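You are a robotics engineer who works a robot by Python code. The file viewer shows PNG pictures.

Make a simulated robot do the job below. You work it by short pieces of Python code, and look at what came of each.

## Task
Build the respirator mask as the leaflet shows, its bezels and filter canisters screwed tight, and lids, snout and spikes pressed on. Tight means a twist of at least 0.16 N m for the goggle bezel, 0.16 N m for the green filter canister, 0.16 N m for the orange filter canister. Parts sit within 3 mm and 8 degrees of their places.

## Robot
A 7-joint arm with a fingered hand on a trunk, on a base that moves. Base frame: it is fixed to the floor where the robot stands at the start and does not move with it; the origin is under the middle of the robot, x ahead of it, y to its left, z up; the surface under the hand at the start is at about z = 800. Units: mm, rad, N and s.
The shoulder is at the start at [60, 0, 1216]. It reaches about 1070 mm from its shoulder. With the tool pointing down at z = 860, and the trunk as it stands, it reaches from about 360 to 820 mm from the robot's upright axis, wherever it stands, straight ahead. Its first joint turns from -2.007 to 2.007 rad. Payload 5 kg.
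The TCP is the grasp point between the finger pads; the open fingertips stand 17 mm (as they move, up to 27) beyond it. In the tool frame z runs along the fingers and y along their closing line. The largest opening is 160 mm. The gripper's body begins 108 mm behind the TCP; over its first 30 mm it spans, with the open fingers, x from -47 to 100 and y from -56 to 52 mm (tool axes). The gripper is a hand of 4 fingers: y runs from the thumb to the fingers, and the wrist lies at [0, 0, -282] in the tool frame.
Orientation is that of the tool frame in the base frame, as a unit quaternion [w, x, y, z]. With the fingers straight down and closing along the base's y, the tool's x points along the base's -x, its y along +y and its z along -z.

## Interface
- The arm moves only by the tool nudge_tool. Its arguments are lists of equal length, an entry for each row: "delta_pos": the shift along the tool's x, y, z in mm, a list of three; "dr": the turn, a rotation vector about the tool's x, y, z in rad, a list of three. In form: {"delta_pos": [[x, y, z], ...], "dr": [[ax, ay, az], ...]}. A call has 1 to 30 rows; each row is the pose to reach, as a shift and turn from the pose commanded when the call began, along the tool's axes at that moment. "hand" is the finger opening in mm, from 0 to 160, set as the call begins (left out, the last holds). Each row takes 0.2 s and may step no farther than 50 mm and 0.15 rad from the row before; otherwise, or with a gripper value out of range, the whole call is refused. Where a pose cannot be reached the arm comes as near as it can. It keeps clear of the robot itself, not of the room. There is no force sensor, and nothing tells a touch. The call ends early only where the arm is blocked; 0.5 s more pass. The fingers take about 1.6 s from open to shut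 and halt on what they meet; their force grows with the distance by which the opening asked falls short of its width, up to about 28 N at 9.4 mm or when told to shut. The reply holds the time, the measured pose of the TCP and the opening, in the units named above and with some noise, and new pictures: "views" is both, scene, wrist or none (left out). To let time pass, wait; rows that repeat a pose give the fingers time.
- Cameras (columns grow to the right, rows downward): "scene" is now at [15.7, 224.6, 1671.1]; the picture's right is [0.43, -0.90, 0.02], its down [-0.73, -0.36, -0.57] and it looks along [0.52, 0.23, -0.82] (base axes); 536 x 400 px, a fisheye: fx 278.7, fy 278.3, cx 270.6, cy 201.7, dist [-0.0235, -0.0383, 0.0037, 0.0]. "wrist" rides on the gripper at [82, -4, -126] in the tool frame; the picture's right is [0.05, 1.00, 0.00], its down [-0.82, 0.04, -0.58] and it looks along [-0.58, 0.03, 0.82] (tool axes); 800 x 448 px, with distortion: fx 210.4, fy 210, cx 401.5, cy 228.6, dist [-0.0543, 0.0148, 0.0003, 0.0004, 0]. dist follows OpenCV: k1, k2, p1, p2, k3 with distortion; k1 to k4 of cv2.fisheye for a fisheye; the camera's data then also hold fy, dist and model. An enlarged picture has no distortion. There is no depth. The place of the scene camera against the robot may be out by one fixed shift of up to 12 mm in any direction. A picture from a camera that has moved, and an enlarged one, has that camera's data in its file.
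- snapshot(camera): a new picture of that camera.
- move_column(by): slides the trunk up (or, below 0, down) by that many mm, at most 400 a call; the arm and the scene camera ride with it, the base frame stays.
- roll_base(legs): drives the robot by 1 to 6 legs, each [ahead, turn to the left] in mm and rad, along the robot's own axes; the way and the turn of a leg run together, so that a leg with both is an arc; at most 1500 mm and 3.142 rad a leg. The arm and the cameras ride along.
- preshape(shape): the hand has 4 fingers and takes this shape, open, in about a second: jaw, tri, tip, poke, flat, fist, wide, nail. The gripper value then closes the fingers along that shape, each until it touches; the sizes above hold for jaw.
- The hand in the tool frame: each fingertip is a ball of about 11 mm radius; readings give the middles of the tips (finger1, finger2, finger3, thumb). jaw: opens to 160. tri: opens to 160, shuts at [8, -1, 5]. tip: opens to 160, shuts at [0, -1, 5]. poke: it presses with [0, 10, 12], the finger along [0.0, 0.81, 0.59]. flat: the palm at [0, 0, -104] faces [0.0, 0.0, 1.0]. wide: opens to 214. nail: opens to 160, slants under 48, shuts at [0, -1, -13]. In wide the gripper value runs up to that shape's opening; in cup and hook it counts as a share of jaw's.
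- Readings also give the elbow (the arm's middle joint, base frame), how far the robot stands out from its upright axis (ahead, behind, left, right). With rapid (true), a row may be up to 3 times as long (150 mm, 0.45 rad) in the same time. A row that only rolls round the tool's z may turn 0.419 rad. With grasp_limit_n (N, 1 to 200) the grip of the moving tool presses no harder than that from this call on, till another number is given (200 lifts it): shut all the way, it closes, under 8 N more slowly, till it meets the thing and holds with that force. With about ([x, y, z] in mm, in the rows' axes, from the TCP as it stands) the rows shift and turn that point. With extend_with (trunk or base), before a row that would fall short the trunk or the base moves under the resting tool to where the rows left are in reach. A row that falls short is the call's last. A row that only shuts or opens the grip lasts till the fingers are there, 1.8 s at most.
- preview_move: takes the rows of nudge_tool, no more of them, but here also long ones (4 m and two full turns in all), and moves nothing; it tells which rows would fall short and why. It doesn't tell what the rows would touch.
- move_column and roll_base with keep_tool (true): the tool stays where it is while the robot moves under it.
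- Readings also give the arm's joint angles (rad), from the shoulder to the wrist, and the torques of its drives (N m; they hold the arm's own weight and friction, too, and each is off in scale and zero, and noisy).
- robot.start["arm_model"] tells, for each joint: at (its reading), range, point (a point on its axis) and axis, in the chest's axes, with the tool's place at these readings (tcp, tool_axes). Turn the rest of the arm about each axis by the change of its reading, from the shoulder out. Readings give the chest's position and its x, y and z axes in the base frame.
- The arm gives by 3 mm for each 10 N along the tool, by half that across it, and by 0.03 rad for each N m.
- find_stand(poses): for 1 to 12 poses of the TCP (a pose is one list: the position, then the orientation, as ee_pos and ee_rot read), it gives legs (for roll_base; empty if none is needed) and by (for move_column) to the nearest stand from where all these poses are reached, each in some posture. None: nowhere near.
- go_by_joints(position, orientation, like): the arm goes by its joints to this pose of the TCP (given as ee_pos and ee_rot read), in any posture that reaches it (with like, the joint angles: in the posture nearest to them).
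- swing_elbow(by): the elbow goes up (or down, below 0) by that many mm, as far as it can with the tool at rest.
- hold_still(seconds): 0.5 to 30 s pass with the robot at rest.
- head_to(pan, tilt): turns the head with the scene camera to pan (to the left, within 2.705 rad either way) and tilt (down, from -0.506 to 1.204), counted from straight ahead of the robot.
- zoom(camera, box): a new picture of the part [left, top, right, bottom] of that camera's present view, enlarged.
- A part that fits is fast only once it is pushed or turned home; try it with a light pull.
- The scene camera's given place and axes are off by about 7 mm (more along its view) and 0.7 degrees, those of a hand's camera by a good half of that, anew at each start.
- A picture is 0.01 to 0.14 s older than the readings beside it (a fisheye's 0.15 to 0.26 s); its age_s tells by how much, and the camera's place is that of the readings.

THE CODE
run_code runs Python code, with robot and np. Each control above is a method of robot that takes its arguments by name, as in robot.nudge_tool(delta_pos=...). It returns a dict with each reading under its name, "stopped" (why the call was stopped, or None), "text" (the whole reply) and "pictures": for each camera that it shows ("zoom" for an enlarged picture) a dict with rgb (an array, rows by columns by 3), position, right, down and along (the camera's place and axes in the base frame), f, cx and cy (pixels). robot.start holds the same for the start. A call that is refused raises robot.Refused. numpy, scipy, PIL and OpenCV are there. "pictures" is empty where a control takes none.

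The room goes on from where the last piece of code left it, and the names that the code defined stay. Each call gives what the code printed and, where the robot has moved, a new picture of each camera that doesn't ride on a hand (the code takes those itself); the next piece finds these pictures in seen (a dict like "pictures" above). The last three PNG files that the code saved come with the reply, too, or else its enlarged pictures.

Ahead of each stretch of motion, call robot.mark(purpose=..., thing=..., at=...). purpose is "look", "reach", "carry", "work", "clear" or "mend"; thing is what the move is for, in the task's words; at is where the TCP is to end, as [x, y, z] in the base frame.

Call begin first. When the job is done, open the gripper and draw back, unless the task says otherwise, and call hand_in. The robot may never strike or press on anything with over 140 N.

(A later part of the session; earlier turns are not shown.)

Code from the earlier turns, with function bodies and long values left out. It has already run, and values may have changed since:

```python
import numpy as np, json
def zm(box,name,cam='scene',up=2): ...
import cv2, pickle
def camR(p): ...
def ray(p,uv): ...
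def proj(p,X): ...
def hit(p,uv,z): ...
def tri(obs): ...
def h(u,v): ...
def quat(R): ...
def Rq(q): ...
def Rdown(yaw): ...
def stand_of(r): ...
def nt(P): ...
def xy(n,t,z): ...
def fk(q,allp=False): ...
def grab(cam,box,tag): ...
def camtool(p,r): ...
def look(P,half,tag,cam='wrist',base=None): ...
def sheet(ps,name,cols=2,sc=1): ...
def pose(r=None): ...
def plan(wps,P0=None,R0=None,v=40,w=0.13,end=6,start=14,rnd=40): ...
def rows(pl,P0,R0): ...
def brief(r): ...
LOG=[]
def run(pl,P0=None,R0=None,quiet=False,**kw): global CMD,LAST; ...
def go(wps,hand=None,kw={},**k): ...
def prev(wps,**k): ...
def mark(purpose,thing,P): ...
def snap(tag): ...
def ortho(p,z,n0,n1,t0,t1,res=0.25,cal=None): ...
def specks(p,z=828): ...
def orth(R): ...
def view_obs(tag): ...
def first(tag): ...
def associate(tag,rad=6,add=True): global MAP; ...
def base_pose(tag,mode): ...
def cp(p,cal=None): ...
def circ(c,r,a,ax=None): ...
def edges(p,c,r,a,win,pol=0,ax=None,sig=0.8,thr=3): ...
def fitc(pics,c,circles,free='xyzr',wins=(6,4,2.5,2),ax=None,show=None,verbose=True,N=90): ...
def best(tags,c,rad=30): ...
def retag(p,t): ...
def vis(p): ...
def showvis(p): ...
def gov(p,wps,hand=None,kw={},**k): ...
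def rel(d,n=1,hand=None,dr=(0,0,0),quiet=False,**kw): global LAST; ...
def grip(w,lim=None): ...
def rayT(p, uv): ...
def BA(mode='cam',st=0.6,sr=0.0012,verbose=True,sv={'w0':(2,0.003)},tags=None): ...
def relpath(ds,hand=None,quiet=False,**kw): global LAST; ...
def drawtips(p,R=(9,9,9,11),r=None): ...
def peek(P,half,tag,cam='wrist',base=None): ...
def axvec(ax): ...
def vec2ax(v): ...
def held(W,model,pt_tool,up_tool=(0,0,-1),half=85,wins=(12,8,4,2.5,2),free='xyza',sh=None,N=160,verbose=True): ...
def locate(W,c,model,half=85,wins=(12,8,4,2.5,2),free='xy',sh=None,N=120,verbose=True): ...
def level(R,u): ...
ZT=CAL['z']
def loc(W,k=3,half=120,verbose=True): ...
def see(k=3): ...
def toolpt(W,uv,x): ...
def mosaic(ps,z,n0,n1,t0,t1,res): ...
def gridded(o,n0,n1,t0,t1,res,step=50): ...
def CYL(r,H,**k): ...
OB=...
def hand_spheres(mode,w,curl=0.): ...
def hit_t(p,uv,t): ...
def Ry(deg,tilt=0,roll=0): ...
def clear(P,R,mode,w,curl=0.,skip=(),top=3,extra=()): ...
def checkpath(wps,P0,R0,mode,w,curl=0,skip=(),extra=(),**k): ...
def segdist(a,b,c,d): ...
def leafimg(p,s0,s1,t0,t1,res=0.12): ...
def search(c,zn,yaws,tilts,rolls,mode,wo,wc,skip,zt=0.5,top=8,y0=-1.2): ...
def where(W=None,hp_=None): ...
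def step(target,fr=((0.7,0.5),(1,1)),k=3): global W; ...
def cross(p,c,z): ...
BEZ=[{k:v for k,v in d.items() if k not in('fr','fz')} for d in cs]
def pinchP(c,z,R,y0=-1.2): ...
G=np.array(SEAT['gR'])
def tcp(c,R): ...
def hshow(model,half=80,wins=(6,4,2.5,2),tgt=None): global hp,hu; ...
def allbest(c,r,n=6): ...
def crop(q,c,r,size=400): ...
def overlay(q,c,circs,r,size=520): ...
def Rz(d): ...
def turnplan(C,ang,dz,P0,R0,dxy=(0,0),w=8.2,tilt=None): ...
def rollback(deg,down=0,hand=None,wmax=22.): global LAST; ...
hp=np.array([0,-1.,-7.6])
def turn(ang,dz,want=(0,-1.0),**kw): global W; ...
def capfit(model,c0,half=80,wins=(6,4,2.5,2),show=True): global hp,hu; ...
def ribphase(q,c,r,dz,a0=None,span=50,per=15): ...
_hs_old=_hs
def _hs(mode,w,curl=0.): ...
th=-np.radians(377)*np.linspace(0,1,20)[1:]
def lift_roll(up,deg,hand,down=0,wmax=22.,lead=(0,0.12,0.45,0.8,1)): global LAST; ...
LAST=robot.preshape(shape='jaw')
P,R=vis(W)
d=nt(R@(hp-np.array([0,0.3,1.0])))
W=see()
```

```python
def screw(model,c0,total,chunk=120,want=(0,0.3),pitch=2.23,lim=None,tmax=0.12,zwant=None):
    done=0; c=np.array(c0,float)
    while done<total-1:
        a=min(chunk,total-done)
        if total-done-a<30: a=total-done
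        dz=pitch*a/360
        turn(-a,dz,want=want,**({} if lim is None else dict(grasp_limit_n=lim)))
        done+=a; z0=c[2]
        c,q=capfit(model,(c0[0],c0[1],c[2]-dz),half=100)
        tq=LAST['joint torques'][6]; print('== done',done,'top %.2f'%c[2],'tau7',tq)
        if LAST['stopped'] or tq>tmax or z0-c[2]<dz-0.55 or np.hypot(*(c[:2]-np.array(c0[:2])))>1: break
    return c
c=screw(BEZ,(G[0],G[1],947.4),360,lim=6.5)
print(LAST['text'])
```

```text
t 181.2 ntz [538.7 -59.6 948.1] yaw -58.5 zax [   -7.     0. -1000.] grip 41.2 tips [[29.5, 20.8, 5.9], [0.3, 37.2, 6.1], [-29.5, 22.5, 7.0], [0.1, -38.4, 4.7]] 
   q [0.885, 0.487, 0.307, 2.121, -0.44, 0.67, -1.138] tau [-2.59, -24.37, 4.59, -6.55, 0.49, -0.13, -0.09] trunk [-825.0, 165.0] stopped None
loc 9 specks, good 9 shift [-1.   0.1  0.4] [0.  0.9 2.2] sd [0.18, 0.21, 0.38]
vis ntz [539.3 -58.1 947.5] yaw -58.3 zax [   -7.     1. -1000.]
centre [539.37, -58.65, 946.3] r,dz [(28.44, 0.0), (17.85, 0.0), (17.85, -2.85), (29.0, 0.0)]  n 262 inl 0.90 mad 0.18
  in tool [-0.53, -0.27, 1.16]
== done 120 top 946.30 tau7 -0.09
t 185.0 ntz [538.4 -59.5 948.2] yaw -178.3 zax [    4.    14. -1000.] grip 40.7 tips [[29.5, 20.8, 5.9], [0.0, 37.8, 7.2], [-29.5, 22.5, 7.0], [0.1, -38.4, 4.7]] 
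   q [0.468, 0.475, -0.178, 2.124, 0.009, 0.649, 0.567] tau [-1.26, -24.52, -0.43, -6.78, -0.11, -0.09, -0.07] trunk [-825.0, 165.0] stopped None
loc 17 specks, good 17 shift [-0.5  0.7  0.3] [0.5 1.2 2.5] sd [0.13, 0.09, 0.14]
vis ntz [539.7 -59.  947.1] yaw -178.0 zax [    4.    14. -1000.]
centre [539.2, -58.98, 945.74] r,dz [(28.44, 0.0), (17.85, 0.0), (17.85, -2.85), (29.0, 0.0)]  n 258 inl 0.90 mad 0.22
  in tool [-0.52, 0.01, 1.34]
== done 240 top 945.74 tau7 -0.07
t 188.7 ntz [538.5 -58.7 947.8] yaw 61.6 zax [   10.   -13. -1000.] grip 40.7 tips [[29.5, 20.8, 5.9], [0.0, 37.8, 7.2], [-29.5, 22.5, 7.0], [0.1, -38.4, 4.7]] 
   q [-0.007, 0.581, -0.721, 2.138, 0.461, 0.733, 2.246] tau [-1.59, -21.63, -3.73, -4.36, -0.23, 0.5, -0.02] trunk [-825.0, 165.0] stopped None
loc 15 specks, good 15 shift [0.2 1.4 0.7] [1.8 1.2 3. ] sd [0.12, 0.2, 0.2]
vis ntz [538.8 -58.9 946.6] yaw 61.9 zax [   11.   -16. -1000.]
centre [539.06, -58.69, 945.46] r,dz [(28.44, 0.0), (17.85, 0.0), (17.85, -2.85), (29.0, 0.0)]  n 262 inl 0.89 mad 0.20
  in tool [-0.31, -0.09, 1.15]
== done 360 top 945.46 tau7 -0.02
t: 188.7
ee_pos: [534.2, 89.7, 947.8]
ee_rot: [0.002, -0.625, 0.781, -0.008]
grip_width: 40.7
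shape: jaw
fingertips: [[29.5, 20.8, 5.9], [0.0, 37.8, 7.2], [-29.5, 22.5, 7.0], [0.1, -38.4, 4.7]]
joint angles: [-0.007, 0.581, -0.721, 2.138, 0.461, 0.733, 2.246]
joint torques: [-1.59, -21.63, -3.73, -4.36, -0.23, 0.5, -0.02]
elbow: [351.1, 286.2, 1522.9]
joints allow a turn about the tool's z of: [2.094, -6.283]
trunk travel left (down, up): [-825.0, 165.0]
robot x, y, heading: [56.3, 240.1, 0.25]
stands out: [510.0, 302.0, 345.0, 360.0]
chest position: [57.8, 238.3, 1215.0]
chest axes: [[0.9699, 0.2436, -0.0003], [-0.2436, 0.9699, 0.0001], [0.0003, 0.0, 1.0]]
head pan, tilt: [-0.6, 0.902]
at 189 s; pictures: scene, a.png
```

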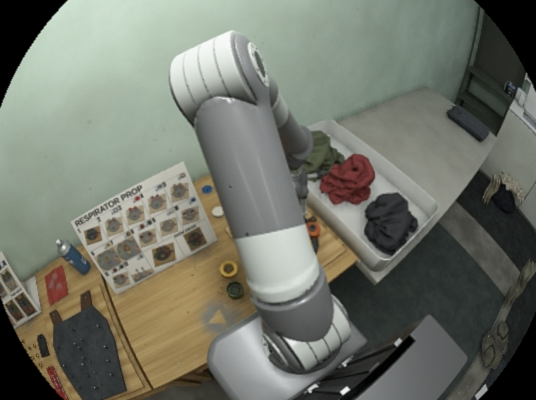

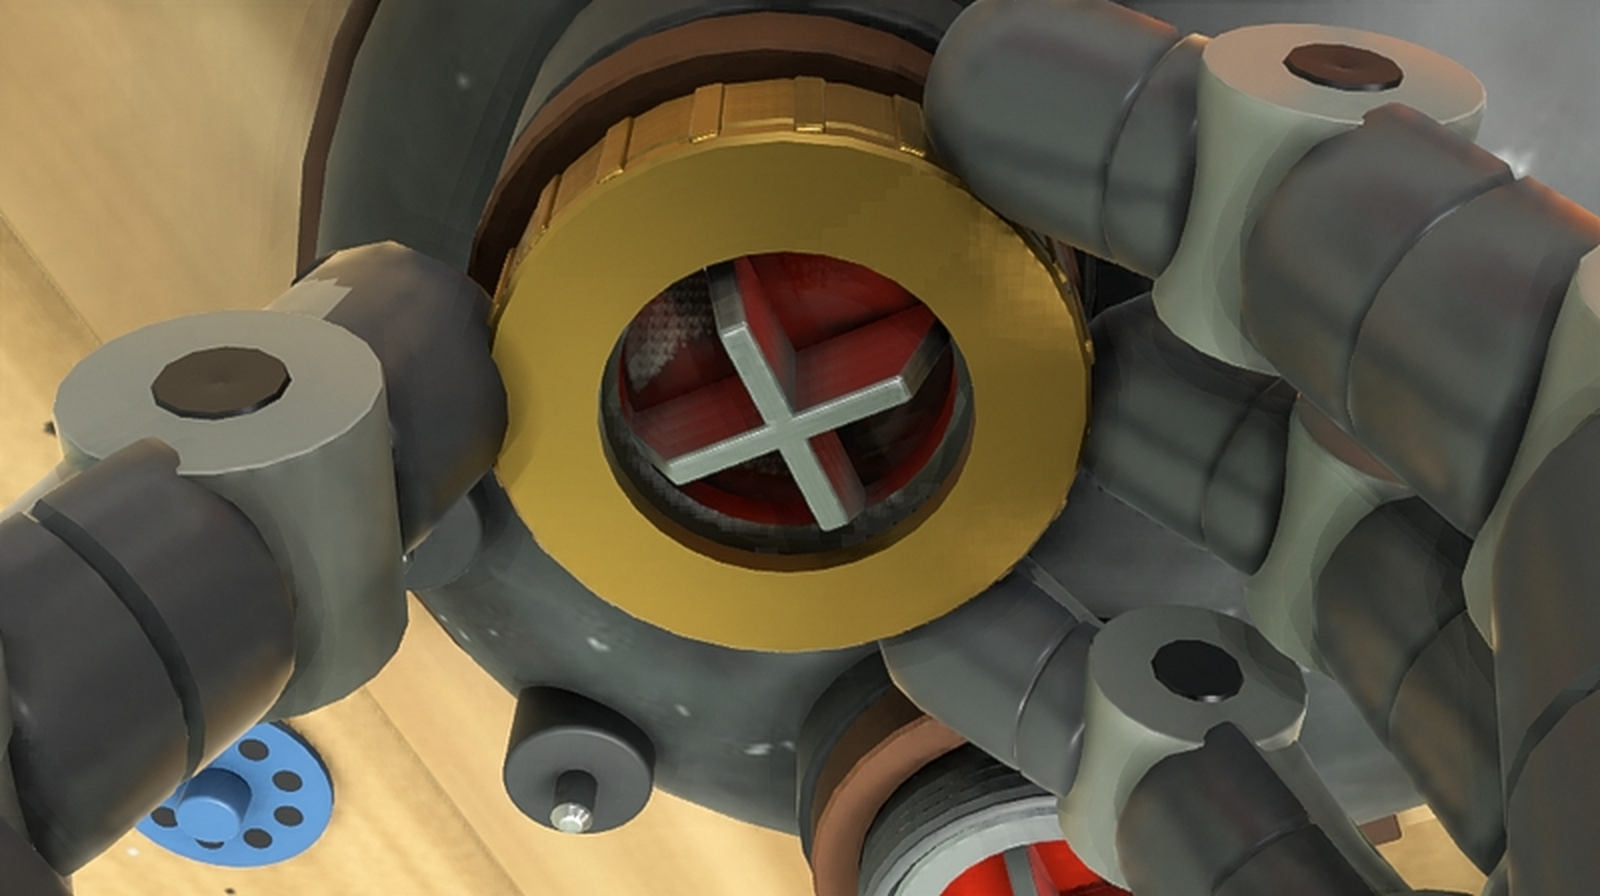

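```python
P0,R0=vis(W); pl=turnplan(xy(*where()),-112,0.6,P0,R0)
print(robot.preview_move(**rows(pl,P0,R0))['text'])
c=screw(BEZ,(G[0],G[1],945.4),112)
print(LAST['text'])
```

```text
every row is in reach
fingertips at the last pose, as now bent (base frame): [[521.0, 125.0, 939.0], [556.0, 122.0, 938.0], [572.0, 92.0, 938.0], [513.0, 59.0, 942.0]]
t 192.3 ntz [537.9 -59.1 947.2] yaw -50.1 zax [  -20.    -9. -1000.] grip 41.3 tips [[29.5, 20.8, 5.9], [-0.1, 37.2, 5.9], [-30.3, 22.4, 6.2], [0.1, -38.4, 4.7]] 
   q [-0.428, 1.861, -1.773, 2.114, 0.796, 2.398, 3.009] tau [-2.05, -25.12, -11.95, 1.39, 0.83, 1.17, -0.06] trunk [-825.0, 165.0] stopped None
loc 9 specks, good 9 shift [-0.9 -1.2 -0.2] [-1.4 -0.  -0.8] sd [0.2, 0.23, 0.39]
vis ntz [539.6 -58.5 945.9] yaw -49.9 zax [  -20.    -9. -1000.]
centre [539.27, -58.79, 944.67] r,dz [(28.44, 0.0), (17.85, 0.0), (17.85, -2.85), (29.0, 0.0)]  n 255 inl 0.87 mad 0.23
  in tool [0.03, -0.42, 1.29]
== done 112 top 944.67 tau7 -0.06
t: 192.3
ee_pos: [533.7, 89.2, 947.2]
ee_rot: [-0.006, 0.295, 0.956, -0.009]
grip_width: 41.3
shape: jaw
fingertips: [[29.5, 20.8, 5.9], [-0.1, 37.2, 5.9], [-30.3, 22.4, 6.2], [0.1, -38.4, 4.7]]
joint angles: [-0.428, 1.861, -1.773, 2.114, 0.796, 2.398, 3.009]
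joint torques: [-2.05, -25.12, -11.95, 1.39, 0.83, 1.17, -0.06]
elbow: [431.8, 453.5, 1108.3]
joints allow a turn about the tool's z of: [0.0, -6.283]
trunk travel left (down, up): [-825.0, 165.0]
robot x, y, heading: [56.2, 240.1, 0.25]
stands out: [509.0, 302.0, 345.0, 345.0]
chest position: [58.8, 237.8, 1214.4]
chest axes: [[0.9698, 0.2437, 0.0001], [-0.2437, 0.9698, 0.0001], [-0.0001, -0.0001, 1.0]]
head pan, tilt: [-0.6, 0.902]
at 192 s; pictures: scene, a.png
```

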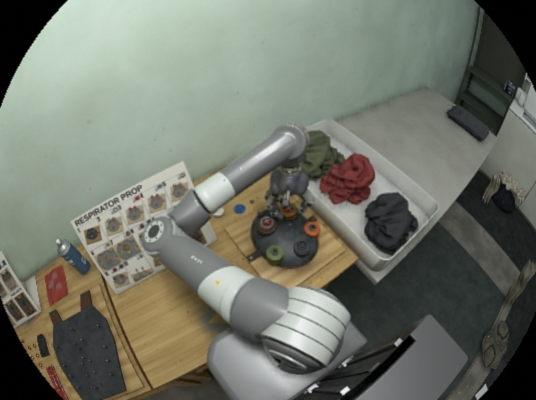

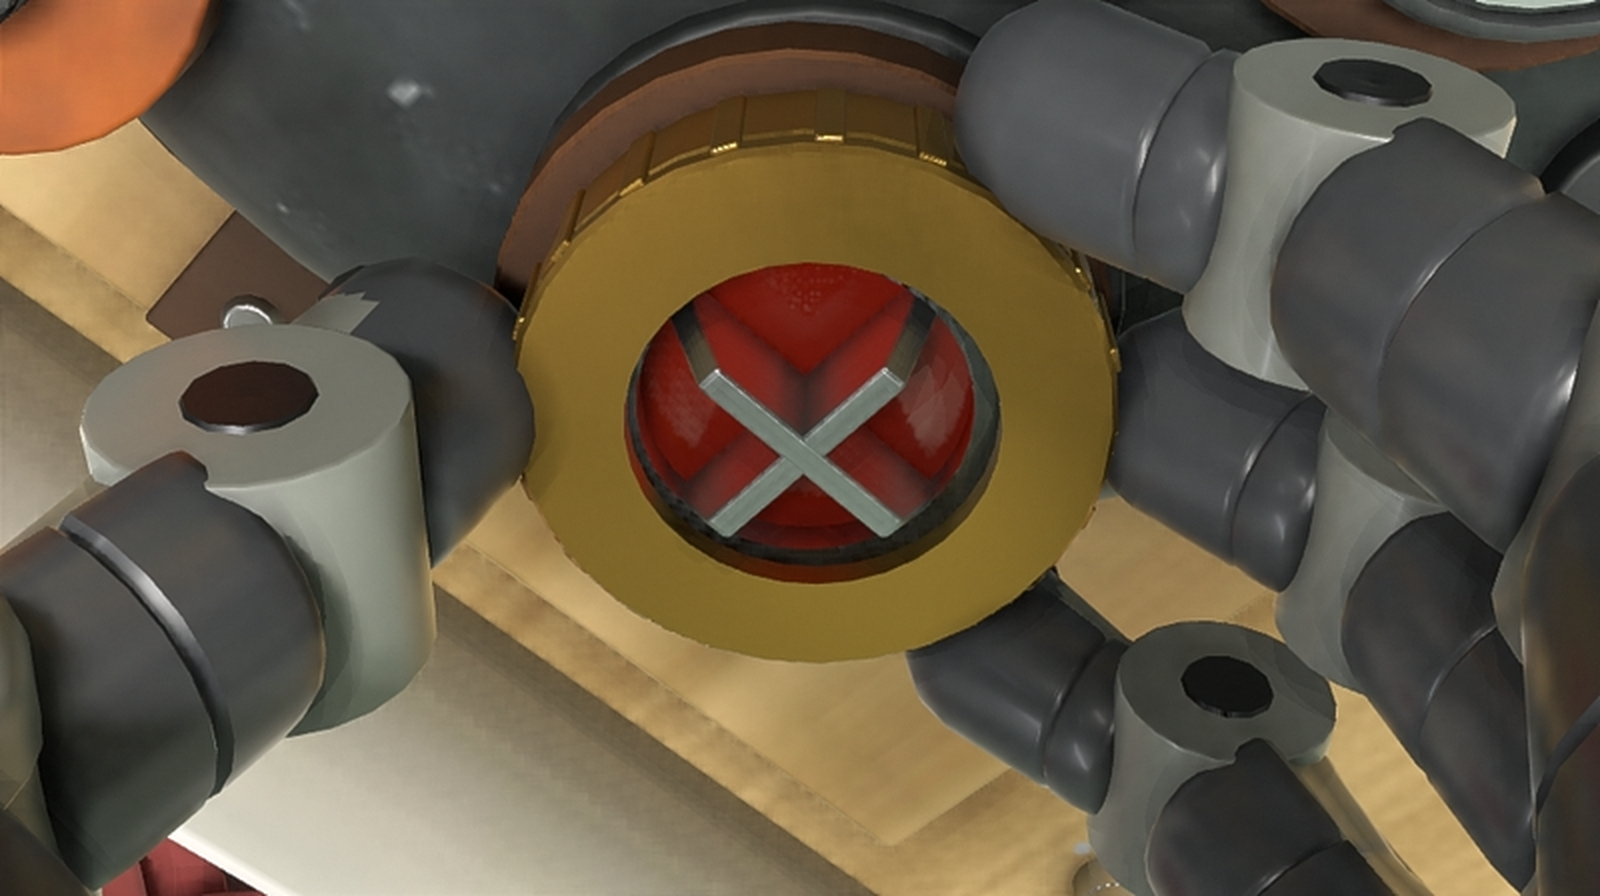

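```python
mark('reach','goggle bezel',pinchP(G,946,Ry(-80),0))
lift_roll(20,325,63,down=0,wmax=20)
W=see()
c,q=capfit(BEZ,(G[0],G[1],944.6),half=100)
print(LAST['elbow'])
```

```text
24 rows
t 198.3 ntz [539.2 -58.6 966.3] yaw -84.9 zax [  -19.    -5. -1000.] grip 63.6 tips [[29.8, 42.5, 5.9], [0.3, 42.4, 6.5], [-30.2, 42.0, 6.0], [0.1, -45.0, 4.9]] 
   q [-0.169, 0.646, -0.93, 2.107, 0.499, 0.899, -1.587] tau [-1.38, -21.36, -5.62, -5.95, -0.06, -0.01, -0.04] trunk [-825.0, 165.0] stopped None
loc 26 specks, good 26 shift [-0.4 -0.2 -0.5] [-1.5  0.7 -0.5] sd [0.08, 0.13, 0.12]
vis ntz [540.6 -59.4 966.5] yaw -84.8 zax [  -20.    -5. -1000.]
centre [539.2, -58.7, 944.93] r,dz [(28.44, 0.0), (17.85, 0.0), (17.85, -2.85), (29.0, 0.0)]  n 253 inl 0.79 mad 0.24
  in tool [0.89, -0.87, 21.59]
[357.6, 326.6, 1511.4]
at 198 s; pictures: scene, a.png
```

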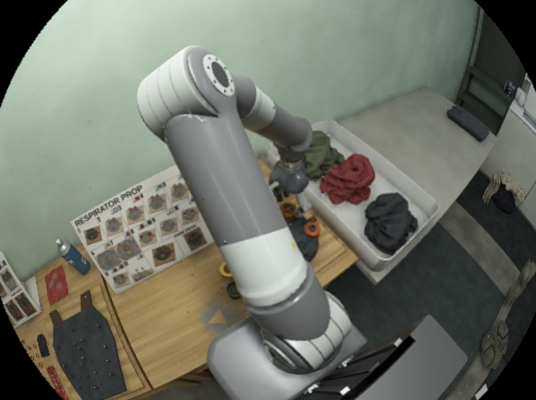

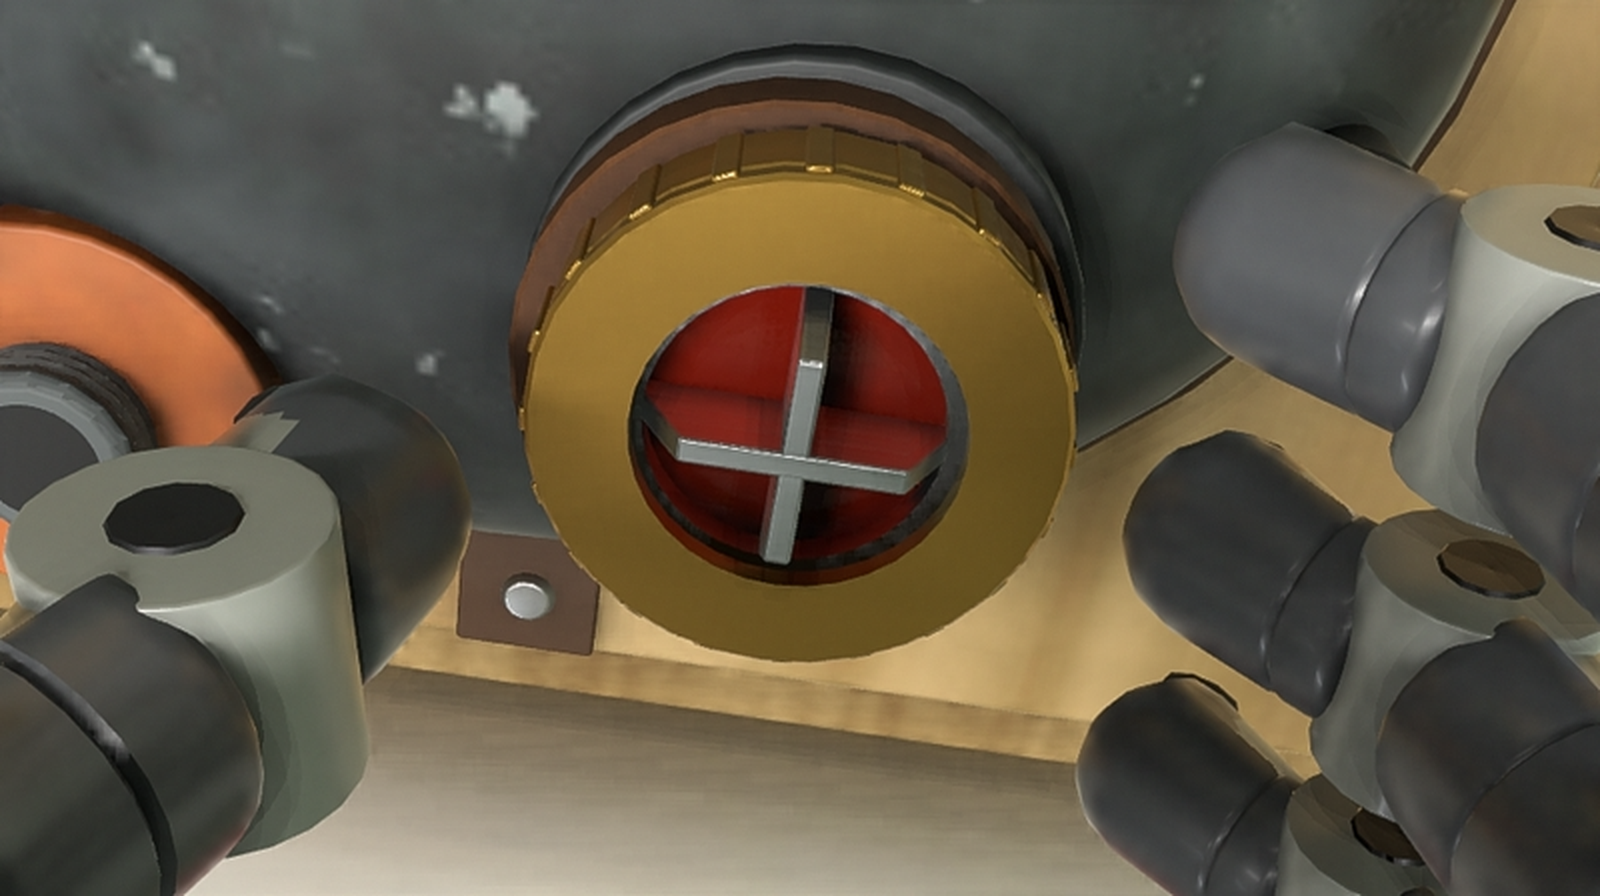

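```python
R=Ry(-85)
gov(W,[(pinchP(G,946.1,R,0),R)],v=8,start=5,end=3)
grip(0,7)
W=see()
c,q=capfit(BEZ,(G[0],G[1],944.7),half=100)
c=screw(BEZ,(G[0],G[1],c[2]),180,chunk=90,want=(0,0))
print(LAST['text'])
```

```text
t 199.3 ntz [538.1 -59.4 946.6] yaw -85.2 zax [    1.     6. -1000.] grip 63.6 tips [[29.8, 42.5, 5.9], [0.3, 42.4, 6.5], [-30.2, 42.0, 6.0], [0.1, -45.0, 4.9]] 
   q [-0.126, 0.674, -0.885, 2.122, 0.585, 0.855, -1.634] tau [-0.82, -21.87, -5.16, -5.33, -0.03, -0.04, -0.08] trunk [-825.0, 165.0] stopped None
t 200.4 ntz [538.2 -59.4 946.7] yaw -85.2 zax [    1.     6. -1000.] grip 48.9 tips [[29.2, 28.7, 5.8], [0.6, 39.8, 6.8], [-29.9, 29.4, 5.6], [-0.1, -39.0, 4.5]] 
   q [-0.127, 0.674, -0.885, 2.122, 0.585, 0.855, -1.634] tau [-1.15, -21.91, -5.38, -5.72, -0.2, 0.11, -0.04] trunk [-825.0, 165.0] stopped None
loc 28 specks, good 28 shift [-0.6 -1.5 -0.2] [-1.2  0.5 -1.6] sd [0.06, 0.09, 0.11]
vis ntz [538.7 -58.7 946.2] yaw -85.3 zax [   -3.     5. -1000.]
centre [539.28, -58.79, 944.64] r,dz [(28.44, 0.0), (17.85, 0.0), (17.85, -2.85), (29.0, 0.0)]  n 260 inl 0.82 mad 0.25
  in tool [-0.13, 0.59, 1.57]
t 203.5 ntz [538.8 -58.2 945.1] yaw -174.8 zax [    8.     3. -1000.] grip 43.3 tips [[29.3, 21.4, 5.8], [0.2, 38.2, 5.1], [-29.2, 24.3, 6.4], [0.7, -37.8, 4.7]] 
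   q [-0.351, 0.951, -1.215, 2.129, 0.841, 1.166, -0.407] tau [-0.77, -21.21, -9.42, -2.32, -0.49, 0.12, 0.34] trunk [-825.0, 165.0] stopped None
loc 20 specks, good 20 shift [-0.7  0.2 -1.8] [-0.1  0.4 -0.3] sd [0.12, 0.07, 0.09]
vis ntz [540.5 -58.2 945.3] yaw -174.8 zax [    9.     4. -1000.]
centre [539.15, -58.98, 943.95] r,dz [(28.44, 0.0), (17.85, 0.0), (17.85, -2.85), (29.0, 0.0)]  n 239 inl 0.82 mad 0.27
  in tool [-1.41, 0.64, 1.31]
== done 90 top 943.95 tau7 0.34
t: 203.5
ee_pos: [534.4, 90.3, 945.1]
ee_rot: [-0.002, 0.983, 0.182, 0.004]
grip_width: 43.3
shape: jaw
fingertips: [[29.3, 21.4, 5.8], [0.2, 38.2, 5.1], [-29.2, 24.3, 6.4], [0.7, -37.8, 4.7]]
joint angles: [-0.351, 0.951, -1.215, 2.129, 0.841, 1.166, -0.407]
joint torques: [-0.77, -21.21, -9.42, -2.32, -0.49, 0.12, 0.34]
elbow: [401.0, 404.9, 1430.0]
joints allow a turn about the tool's z of: [4.189, -4.363]
trunk travel left (down, up): [-825.0, 165.0]
robot x, y, heading: [56.3, 240.1, 0.25]
stands out: [532.0, 302.0, 345.0, 345.0]
chest position: [58.5, 238.2, 1216.6]
chest axes: [[0.9698, 0.2438, -0.0003], [-0.2438, 0.9698, 0.0001], [0.0003, 0.0, 1.0]]
head pan, tilt: [-0.6, 0.902]
at 204 s; pictures: scene, a.png
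```

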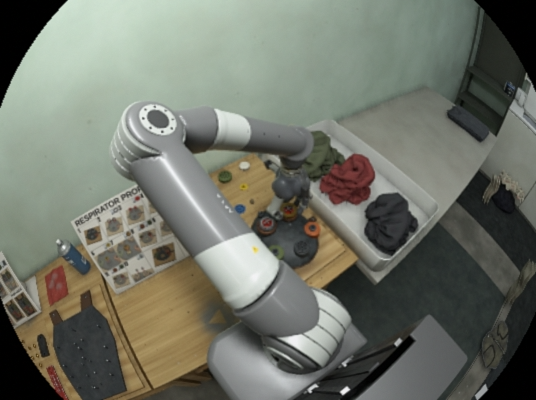

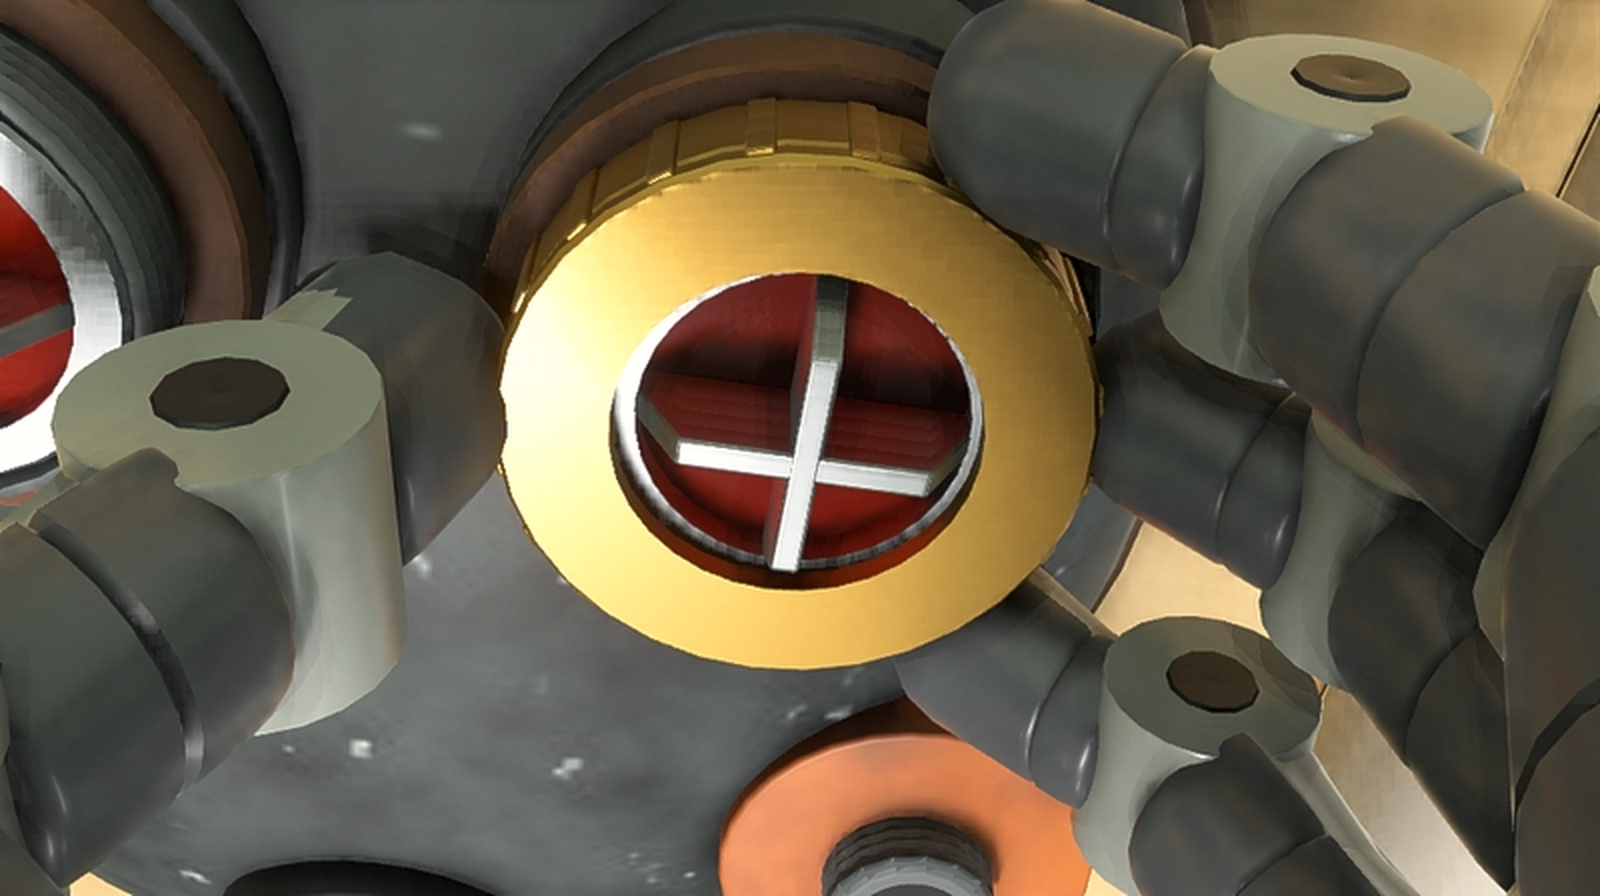

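```python
def strip(q,c,r=29.3,a=(-60,60),am=None,z=(-12.5,0)):
    v=nt(q['position'])-c; am=np.degrees(np.arctan2(v[1],v[0])) if am is None else am
    A=np.radians(am+np.arange(a[0],a[1],0.125)); Z=np.arange(z[1],z[0],-0.1)
    X=np.array([xy(c[0]+r*np.cos(x),c[1]+r*np.sin(x),c[2]) for x in A])
    U=np.array([proj(q,X+[0,0,zz]) for zz in Z]).astype(np.float32)
    return cv2.remap(q['rgb'],U[...,0],U[...,1],cv2.INTER_LINEAR),am
s0,am=strip(q,c)
hp[:2]=[-1.0,0.5]
turn(-11,0.0,want=(0,0.3),grasp_limit_n=8)
c2,q2=capfit(BEZ,(G[0],G[1],943.95),half=100)
s1,_=strip(q2,c2,am=am)
sheet([s0,s1],'b.png',1,1.6)
```

```text
t 204.4 ntz [538.6 -58.6 945.2] yaw 173.9 zax [   13.    -5. -1000.] grip 42.6 tips [[29.9, 20.5, 5.6], [-0.1, 38.5, 7.2], [-29.9, 24.6, 8.0], [0.7, -37.8, 4.7]] 
   q [-0.372, 0.984, -1.248, 2.138, 0.867, 1.197, -0.246] tau [-0.45, -21.08, -10.08, -1.47, -0.78, 0.17, 0.19] trunk [-825.0, 165.0] stopped None
loc 26 specks, good 26 shift [-0.   1.2 -0.5] [2.1 0.2 3.1] sd [0.1, 0.07, 0.14]
vis ntz [540.2 -58.5 945.4] yaw 174.3 zax [   13.    -3. -1000.]
centre [539.12, -58.87, 943.94] r,dz [(28.44, 0.0), (17.85, 0.0), (17.85, -2.85), (29.0, 0.0)]  n 221 inl 0.83 mad 0.28
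  in tool [-1.08, 0.52, 1.41]
at 204 s; pictures: scene, a.png, b.png
```

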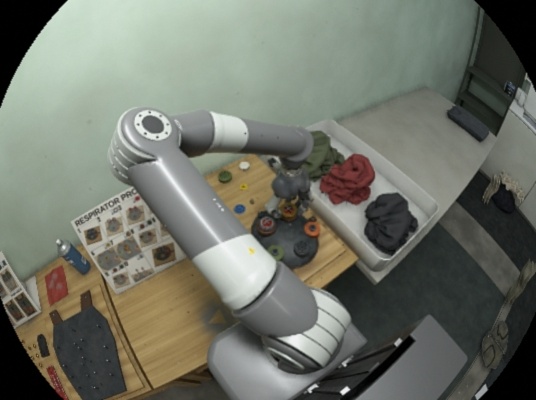

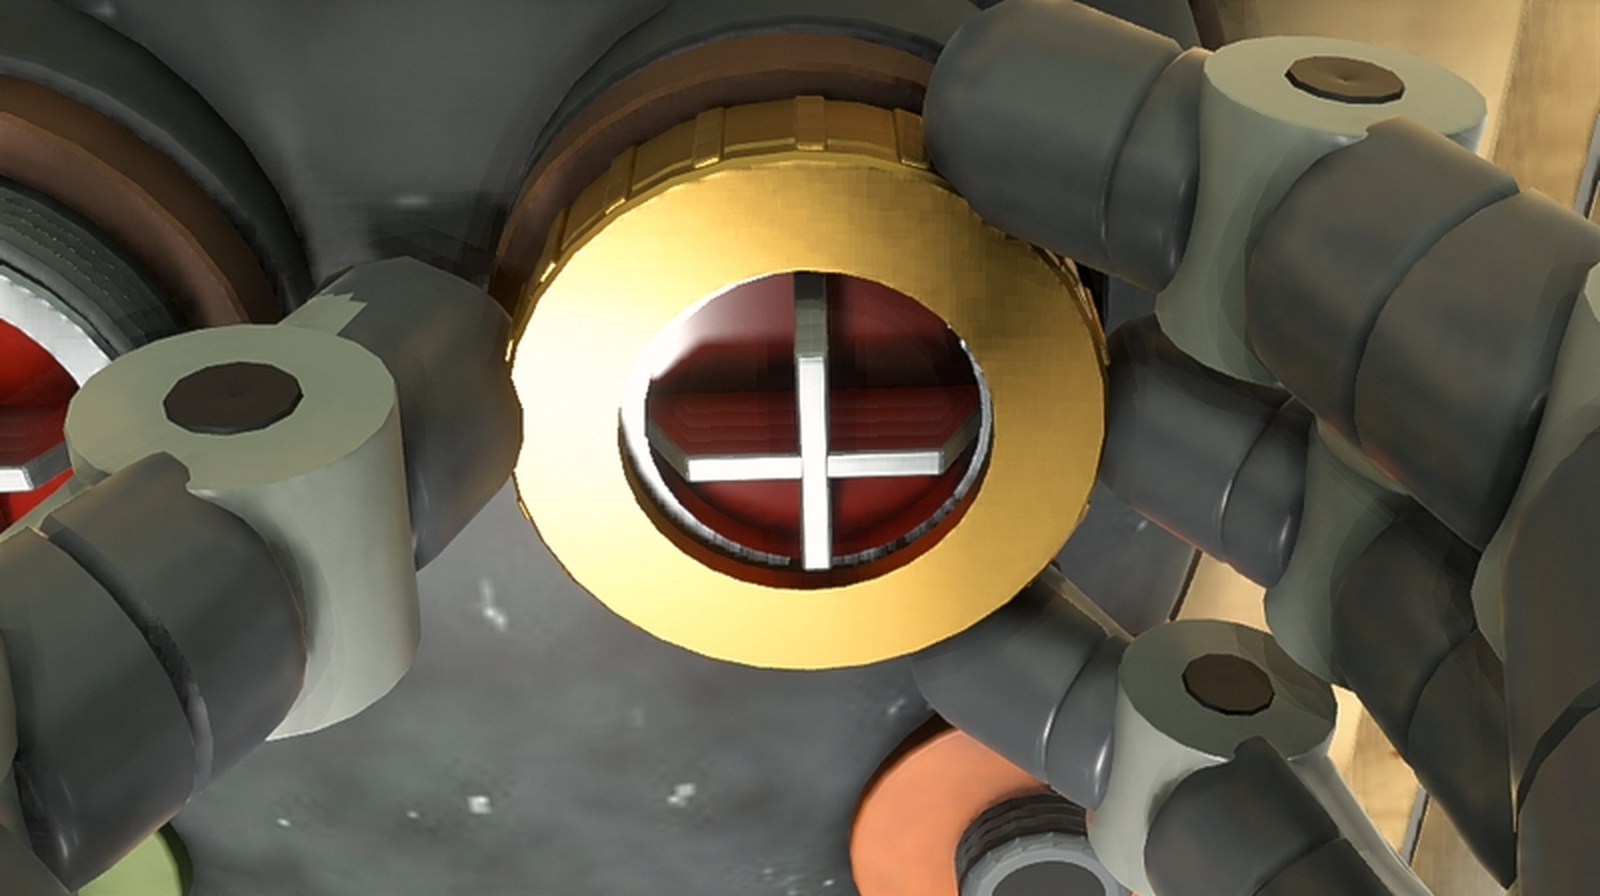

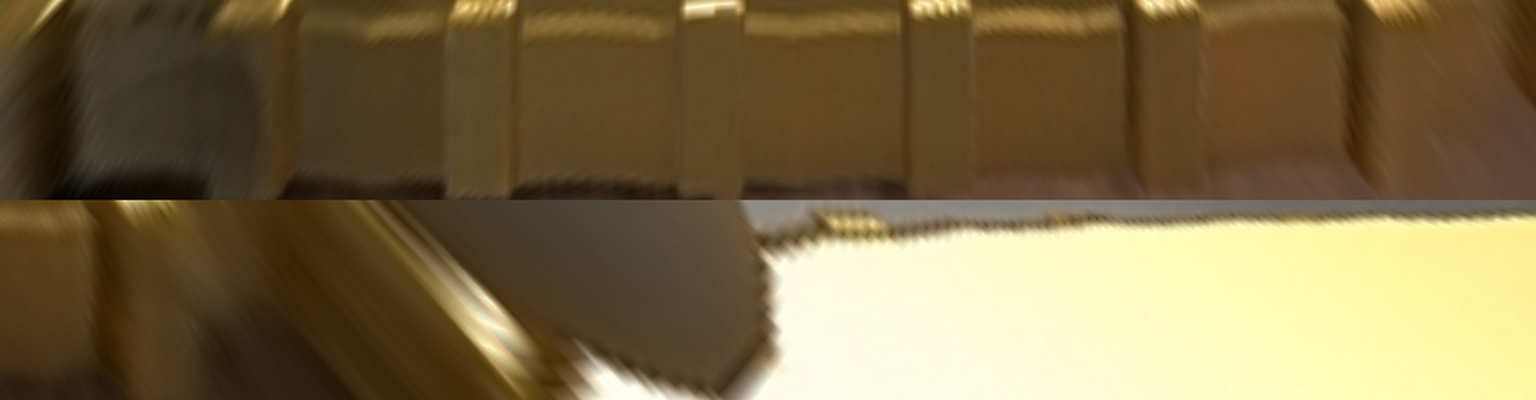

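```python
OB['gR']=[G[0],G[1],29.4,944.1]; OB['gRx']=[G[0],G[1],13.5,947.7]
B2=np.array([521.15,197.5])
for yaw in (-20,0,10,20,30,40):
    R=Ry(yaw); print(yaw,clear(pinchP(B2,851,R),R,'nail',61,0,skip=('bez2',),top=2),clear(pinchP(B2,851,R),R,'nail',52,0.6,skip=('bez2',),top=2),clear(pinchP(B2,893,R),R,'nail',160,0,skip=('bez2',),top=2))
P0,R0=vis(W)
wps=[(P0+[0,0,14],R0),(xy(540,-50,990),Ry(-165)),(xy(533,60,992),Ry(-95)),(xy(524,170,965),Ry(-35)),(pinchP(B2,893,Ry(10)),Ry(10))]
checkpath(wps,P0,R0,'jaw',64,skip=('gR','gRb'),w_=0) if False else None
pl=plan(wps,P0,R0,w=0.14,start=8)
print(len(pl),sorted([(clear(P,R,'jaw',64,top=1,skip=('gR','gRb'))[0],i) for i,(P,R) in enumerate(pl)],key=lambda x:x[0][1])[:4])
```

```text
-20 [('thumb/board', 8.3), ('spare/table', 16.9)] [('spare/table', 5.3), ('thumb/board', 8.5)] [('thumbnail/dome', 13.0), ('thumb/dome', 16.3)]
0 [('thumb/board', 6.0), ('spare/table', 16.9)] [('spare/table', 5.3), ('thumb/board', 6.9)] [('thumbnail/dome', 7.5), ('thumb/dome', 12.0)]
10 [('thumb/board', 6.6), ('spare/table', 16.9)] [('spare/table', 5.3), ('thumb/board', 7.3)] [('thumbnail/dome', 11.6), ('thumb/dome', 15.2)]
20 [('thumb/board', 8.3), ('spare/table', 16.9)] [('spare/table', 5.3), ('thumb/board', 8.5)] [('thumbnail/dome', 19.9), ('thumb/dome', 21.8)]
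30 [('thumb/board', 11.3), ('finger/gcan', 15.1)] [('spare/gcan', 3.5), ('spare/table', 5.3)] [('thumb/board', 24.7), ('thumbnail/board', 27.2)]
40 [('finger/gcan', 4.7), ('spare/gcan', 6.2)] [('spare/gcan', -6.3), ('finger/gcan', 5.1)] [('finger/gcan', 16.2), ('thumb/board', 24.7)]
29 [(('thumbnail/gL', 5.2), 0), (('thumbnail/gL', 5.8), 1), (('side/gcan', 10.5), 28), (('thumbnail/gL', 10.6), 2)]
at 204 s; pictures: none, as the robot has not moved
```

```python
R=Ry(18)
wps=[(P0+[0,0,16],R0),(xy(540,-50,990),Ry(-165)),(xy(533,60,992),Ry(-95)),(xy(524,170,965),Ry(-30)),(pinchP(B2,898,R),R)]
pl=[(P0,R0)]+plan(wps,P0,R0,w=0.145,start=8,end=8)
print(len(pl))
mark('reach','goggle bezel',pinchP(B2,851,R))
run(pl,P0,R0,hand=64.,grasp_limit_n=200)
LAST=robot.preshape(shape='nail'); LOG.append(LAST); brief(LAST)
W=see()
c2=locate(W,(*B2,ZT+13.4),BEZ,half=70)
print(LAST['elbow'])
p=look(xy(444,222,860),70,W['tag'],base=W)
```

```text
30
t 211.6 ntz [520.4 198.  899.7] yaw 17.4 zax [   -0.     2. -1000.] grip 65.2 tips [[29.9, 43.6, 5.3], [-0.1, 43.3, 5.6], [-30.5, 42.7, 6.8], [-0.2, -44.7, 4.1]] 
   q [-0.335, 0.468, -0.365, 2.438, 0.476, 0.36, -2.532] tau [-0.81, -19.72, -0.48, -3.12, -0.16, 0.02, -0.09] trunk [-825.0, 165.0] stopped None
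t 212.5 ntz [520.1 198.1 899.8] yaw 17.4 zax [   -2.     4. -1000.] grip 160.0 tips [[30.9, 117.2, -8.3], [0.1, 90.7, 7.3], [-30.6, 118.3, -9.5], [0.3, -90.2, 5.1]] 
   q [-0.333, 0.466, -0.365, 2.438, 0.476, 0.36, -2.532] tau [-0.98, -20.26, -0.71, -3.63, -0.07, 0.04, -0.06] trunk [-825.0, 165.0] stopped None
loc 23 specks, good 23 shift [ 0.7 -0.2  0.9] [-0.6  0.6 -0. ] sd [0.07, 0.06, 0.08]
vis ntz [521.3 199.  898.7] yaw 17.5 zax [   -1.     3. -1000.]
centre [521.09, 197.58, 851.98] r,dz [(28.44, 0.0), (17.85, 0.0), (17.85, -2.85), (29.0, 0.0)]  n 191 inl 0.91 mad 0.21
[298.9, 351.2, 1547.5]
at 213 s; pictures: scene, 679_zoom.png, 680_zoom.png, 681_zoom.png
```

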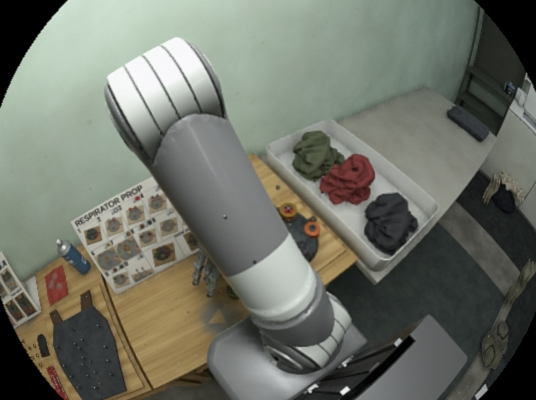

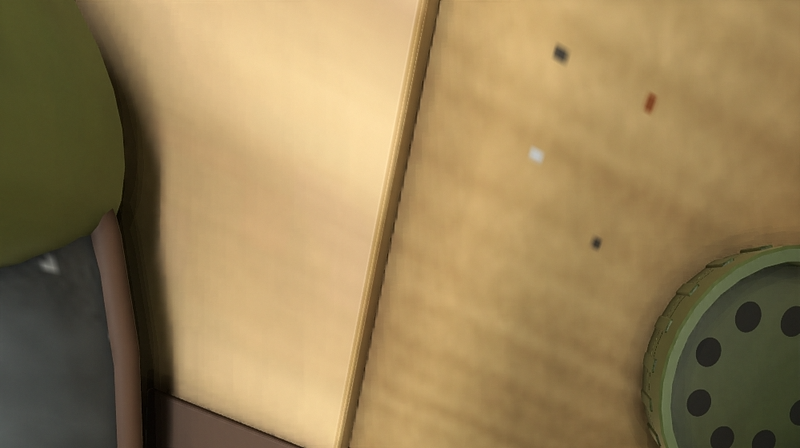

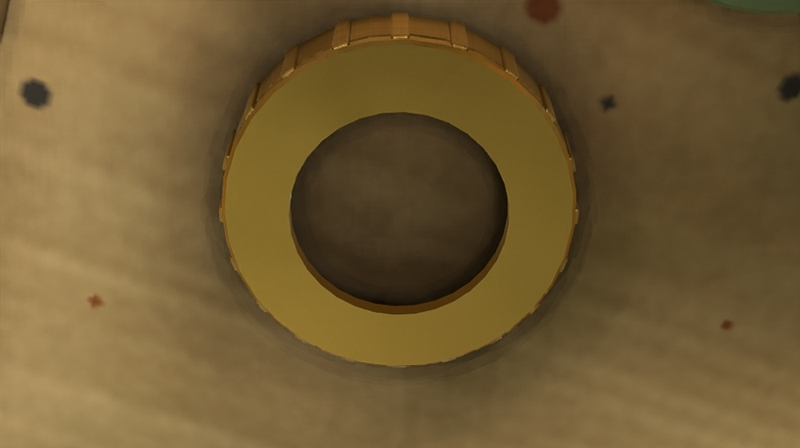

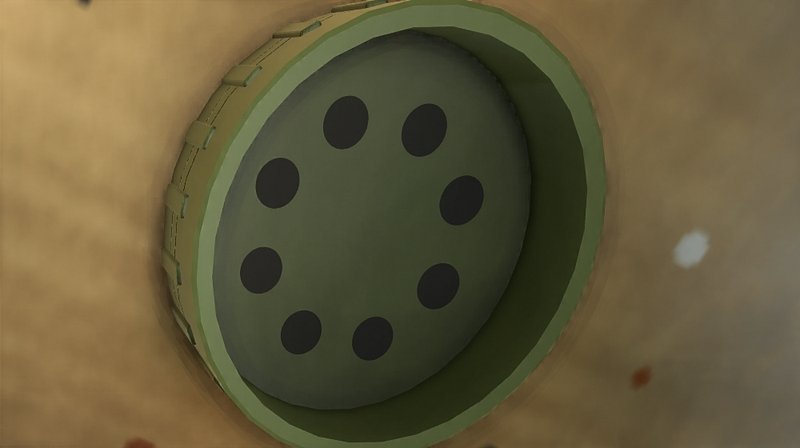

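```python
B2=c2[:2]; R=Ry(17.5); P0,R0=vis(W); T=pinchP(B2,851.0,R)
zs=[896,892,887,882,877,873,870,867,864,860,856,853,851]
pl=[(np.r_[(P0+(T-P0)*min(1,(i+1)/5))[:2],z],R) for i,z in enumerate(zs)]
run(pl,P0,R0,hand=60.)
W=see()
c,q=capfit(BEZ,(*B2,ZT+13.4),half=100)
```

```text
t 215.6 ntz [521.1 198.6 849.8] yaw 17.4 zax [   -0.     2. -1000.] grip 59.6 tips [[30.1, 124.3, -14.8], [0.2, 41.0, -2.8], [-30.1, 123.8, -14.4], [-0.1, -41.8, -4.8]] 
   q [-0.164, 0.595, -0.182, 2.416, 0.6, 0.201, -2.585] tau [-1.48, -21.61, -0.1, -2.41, -0.07, 0.03, -0.04] trunk [-825.0, 165.0] stopped None
loc 18 specks, good 17 shift [-0.1 -1.4  0.6] [ 1.2  0.1 -1. ] sd [0.05, 0.06, 0.08]
vis ntz [520.8 198.7 850.8] yaw 17.4 zax [   -2.     3. -1000.]
centre [520.81, 197.32, 852.01] r,dz [(28.44, 0.0), (17.85, 0.0), (17.85, -2.85), (29.0, 0.0)]  n 265 inl 0.88 mad 0.17
  in tool [0.44, -1.28, -1.24]
at 216 s; pictures: scene, a.png
```

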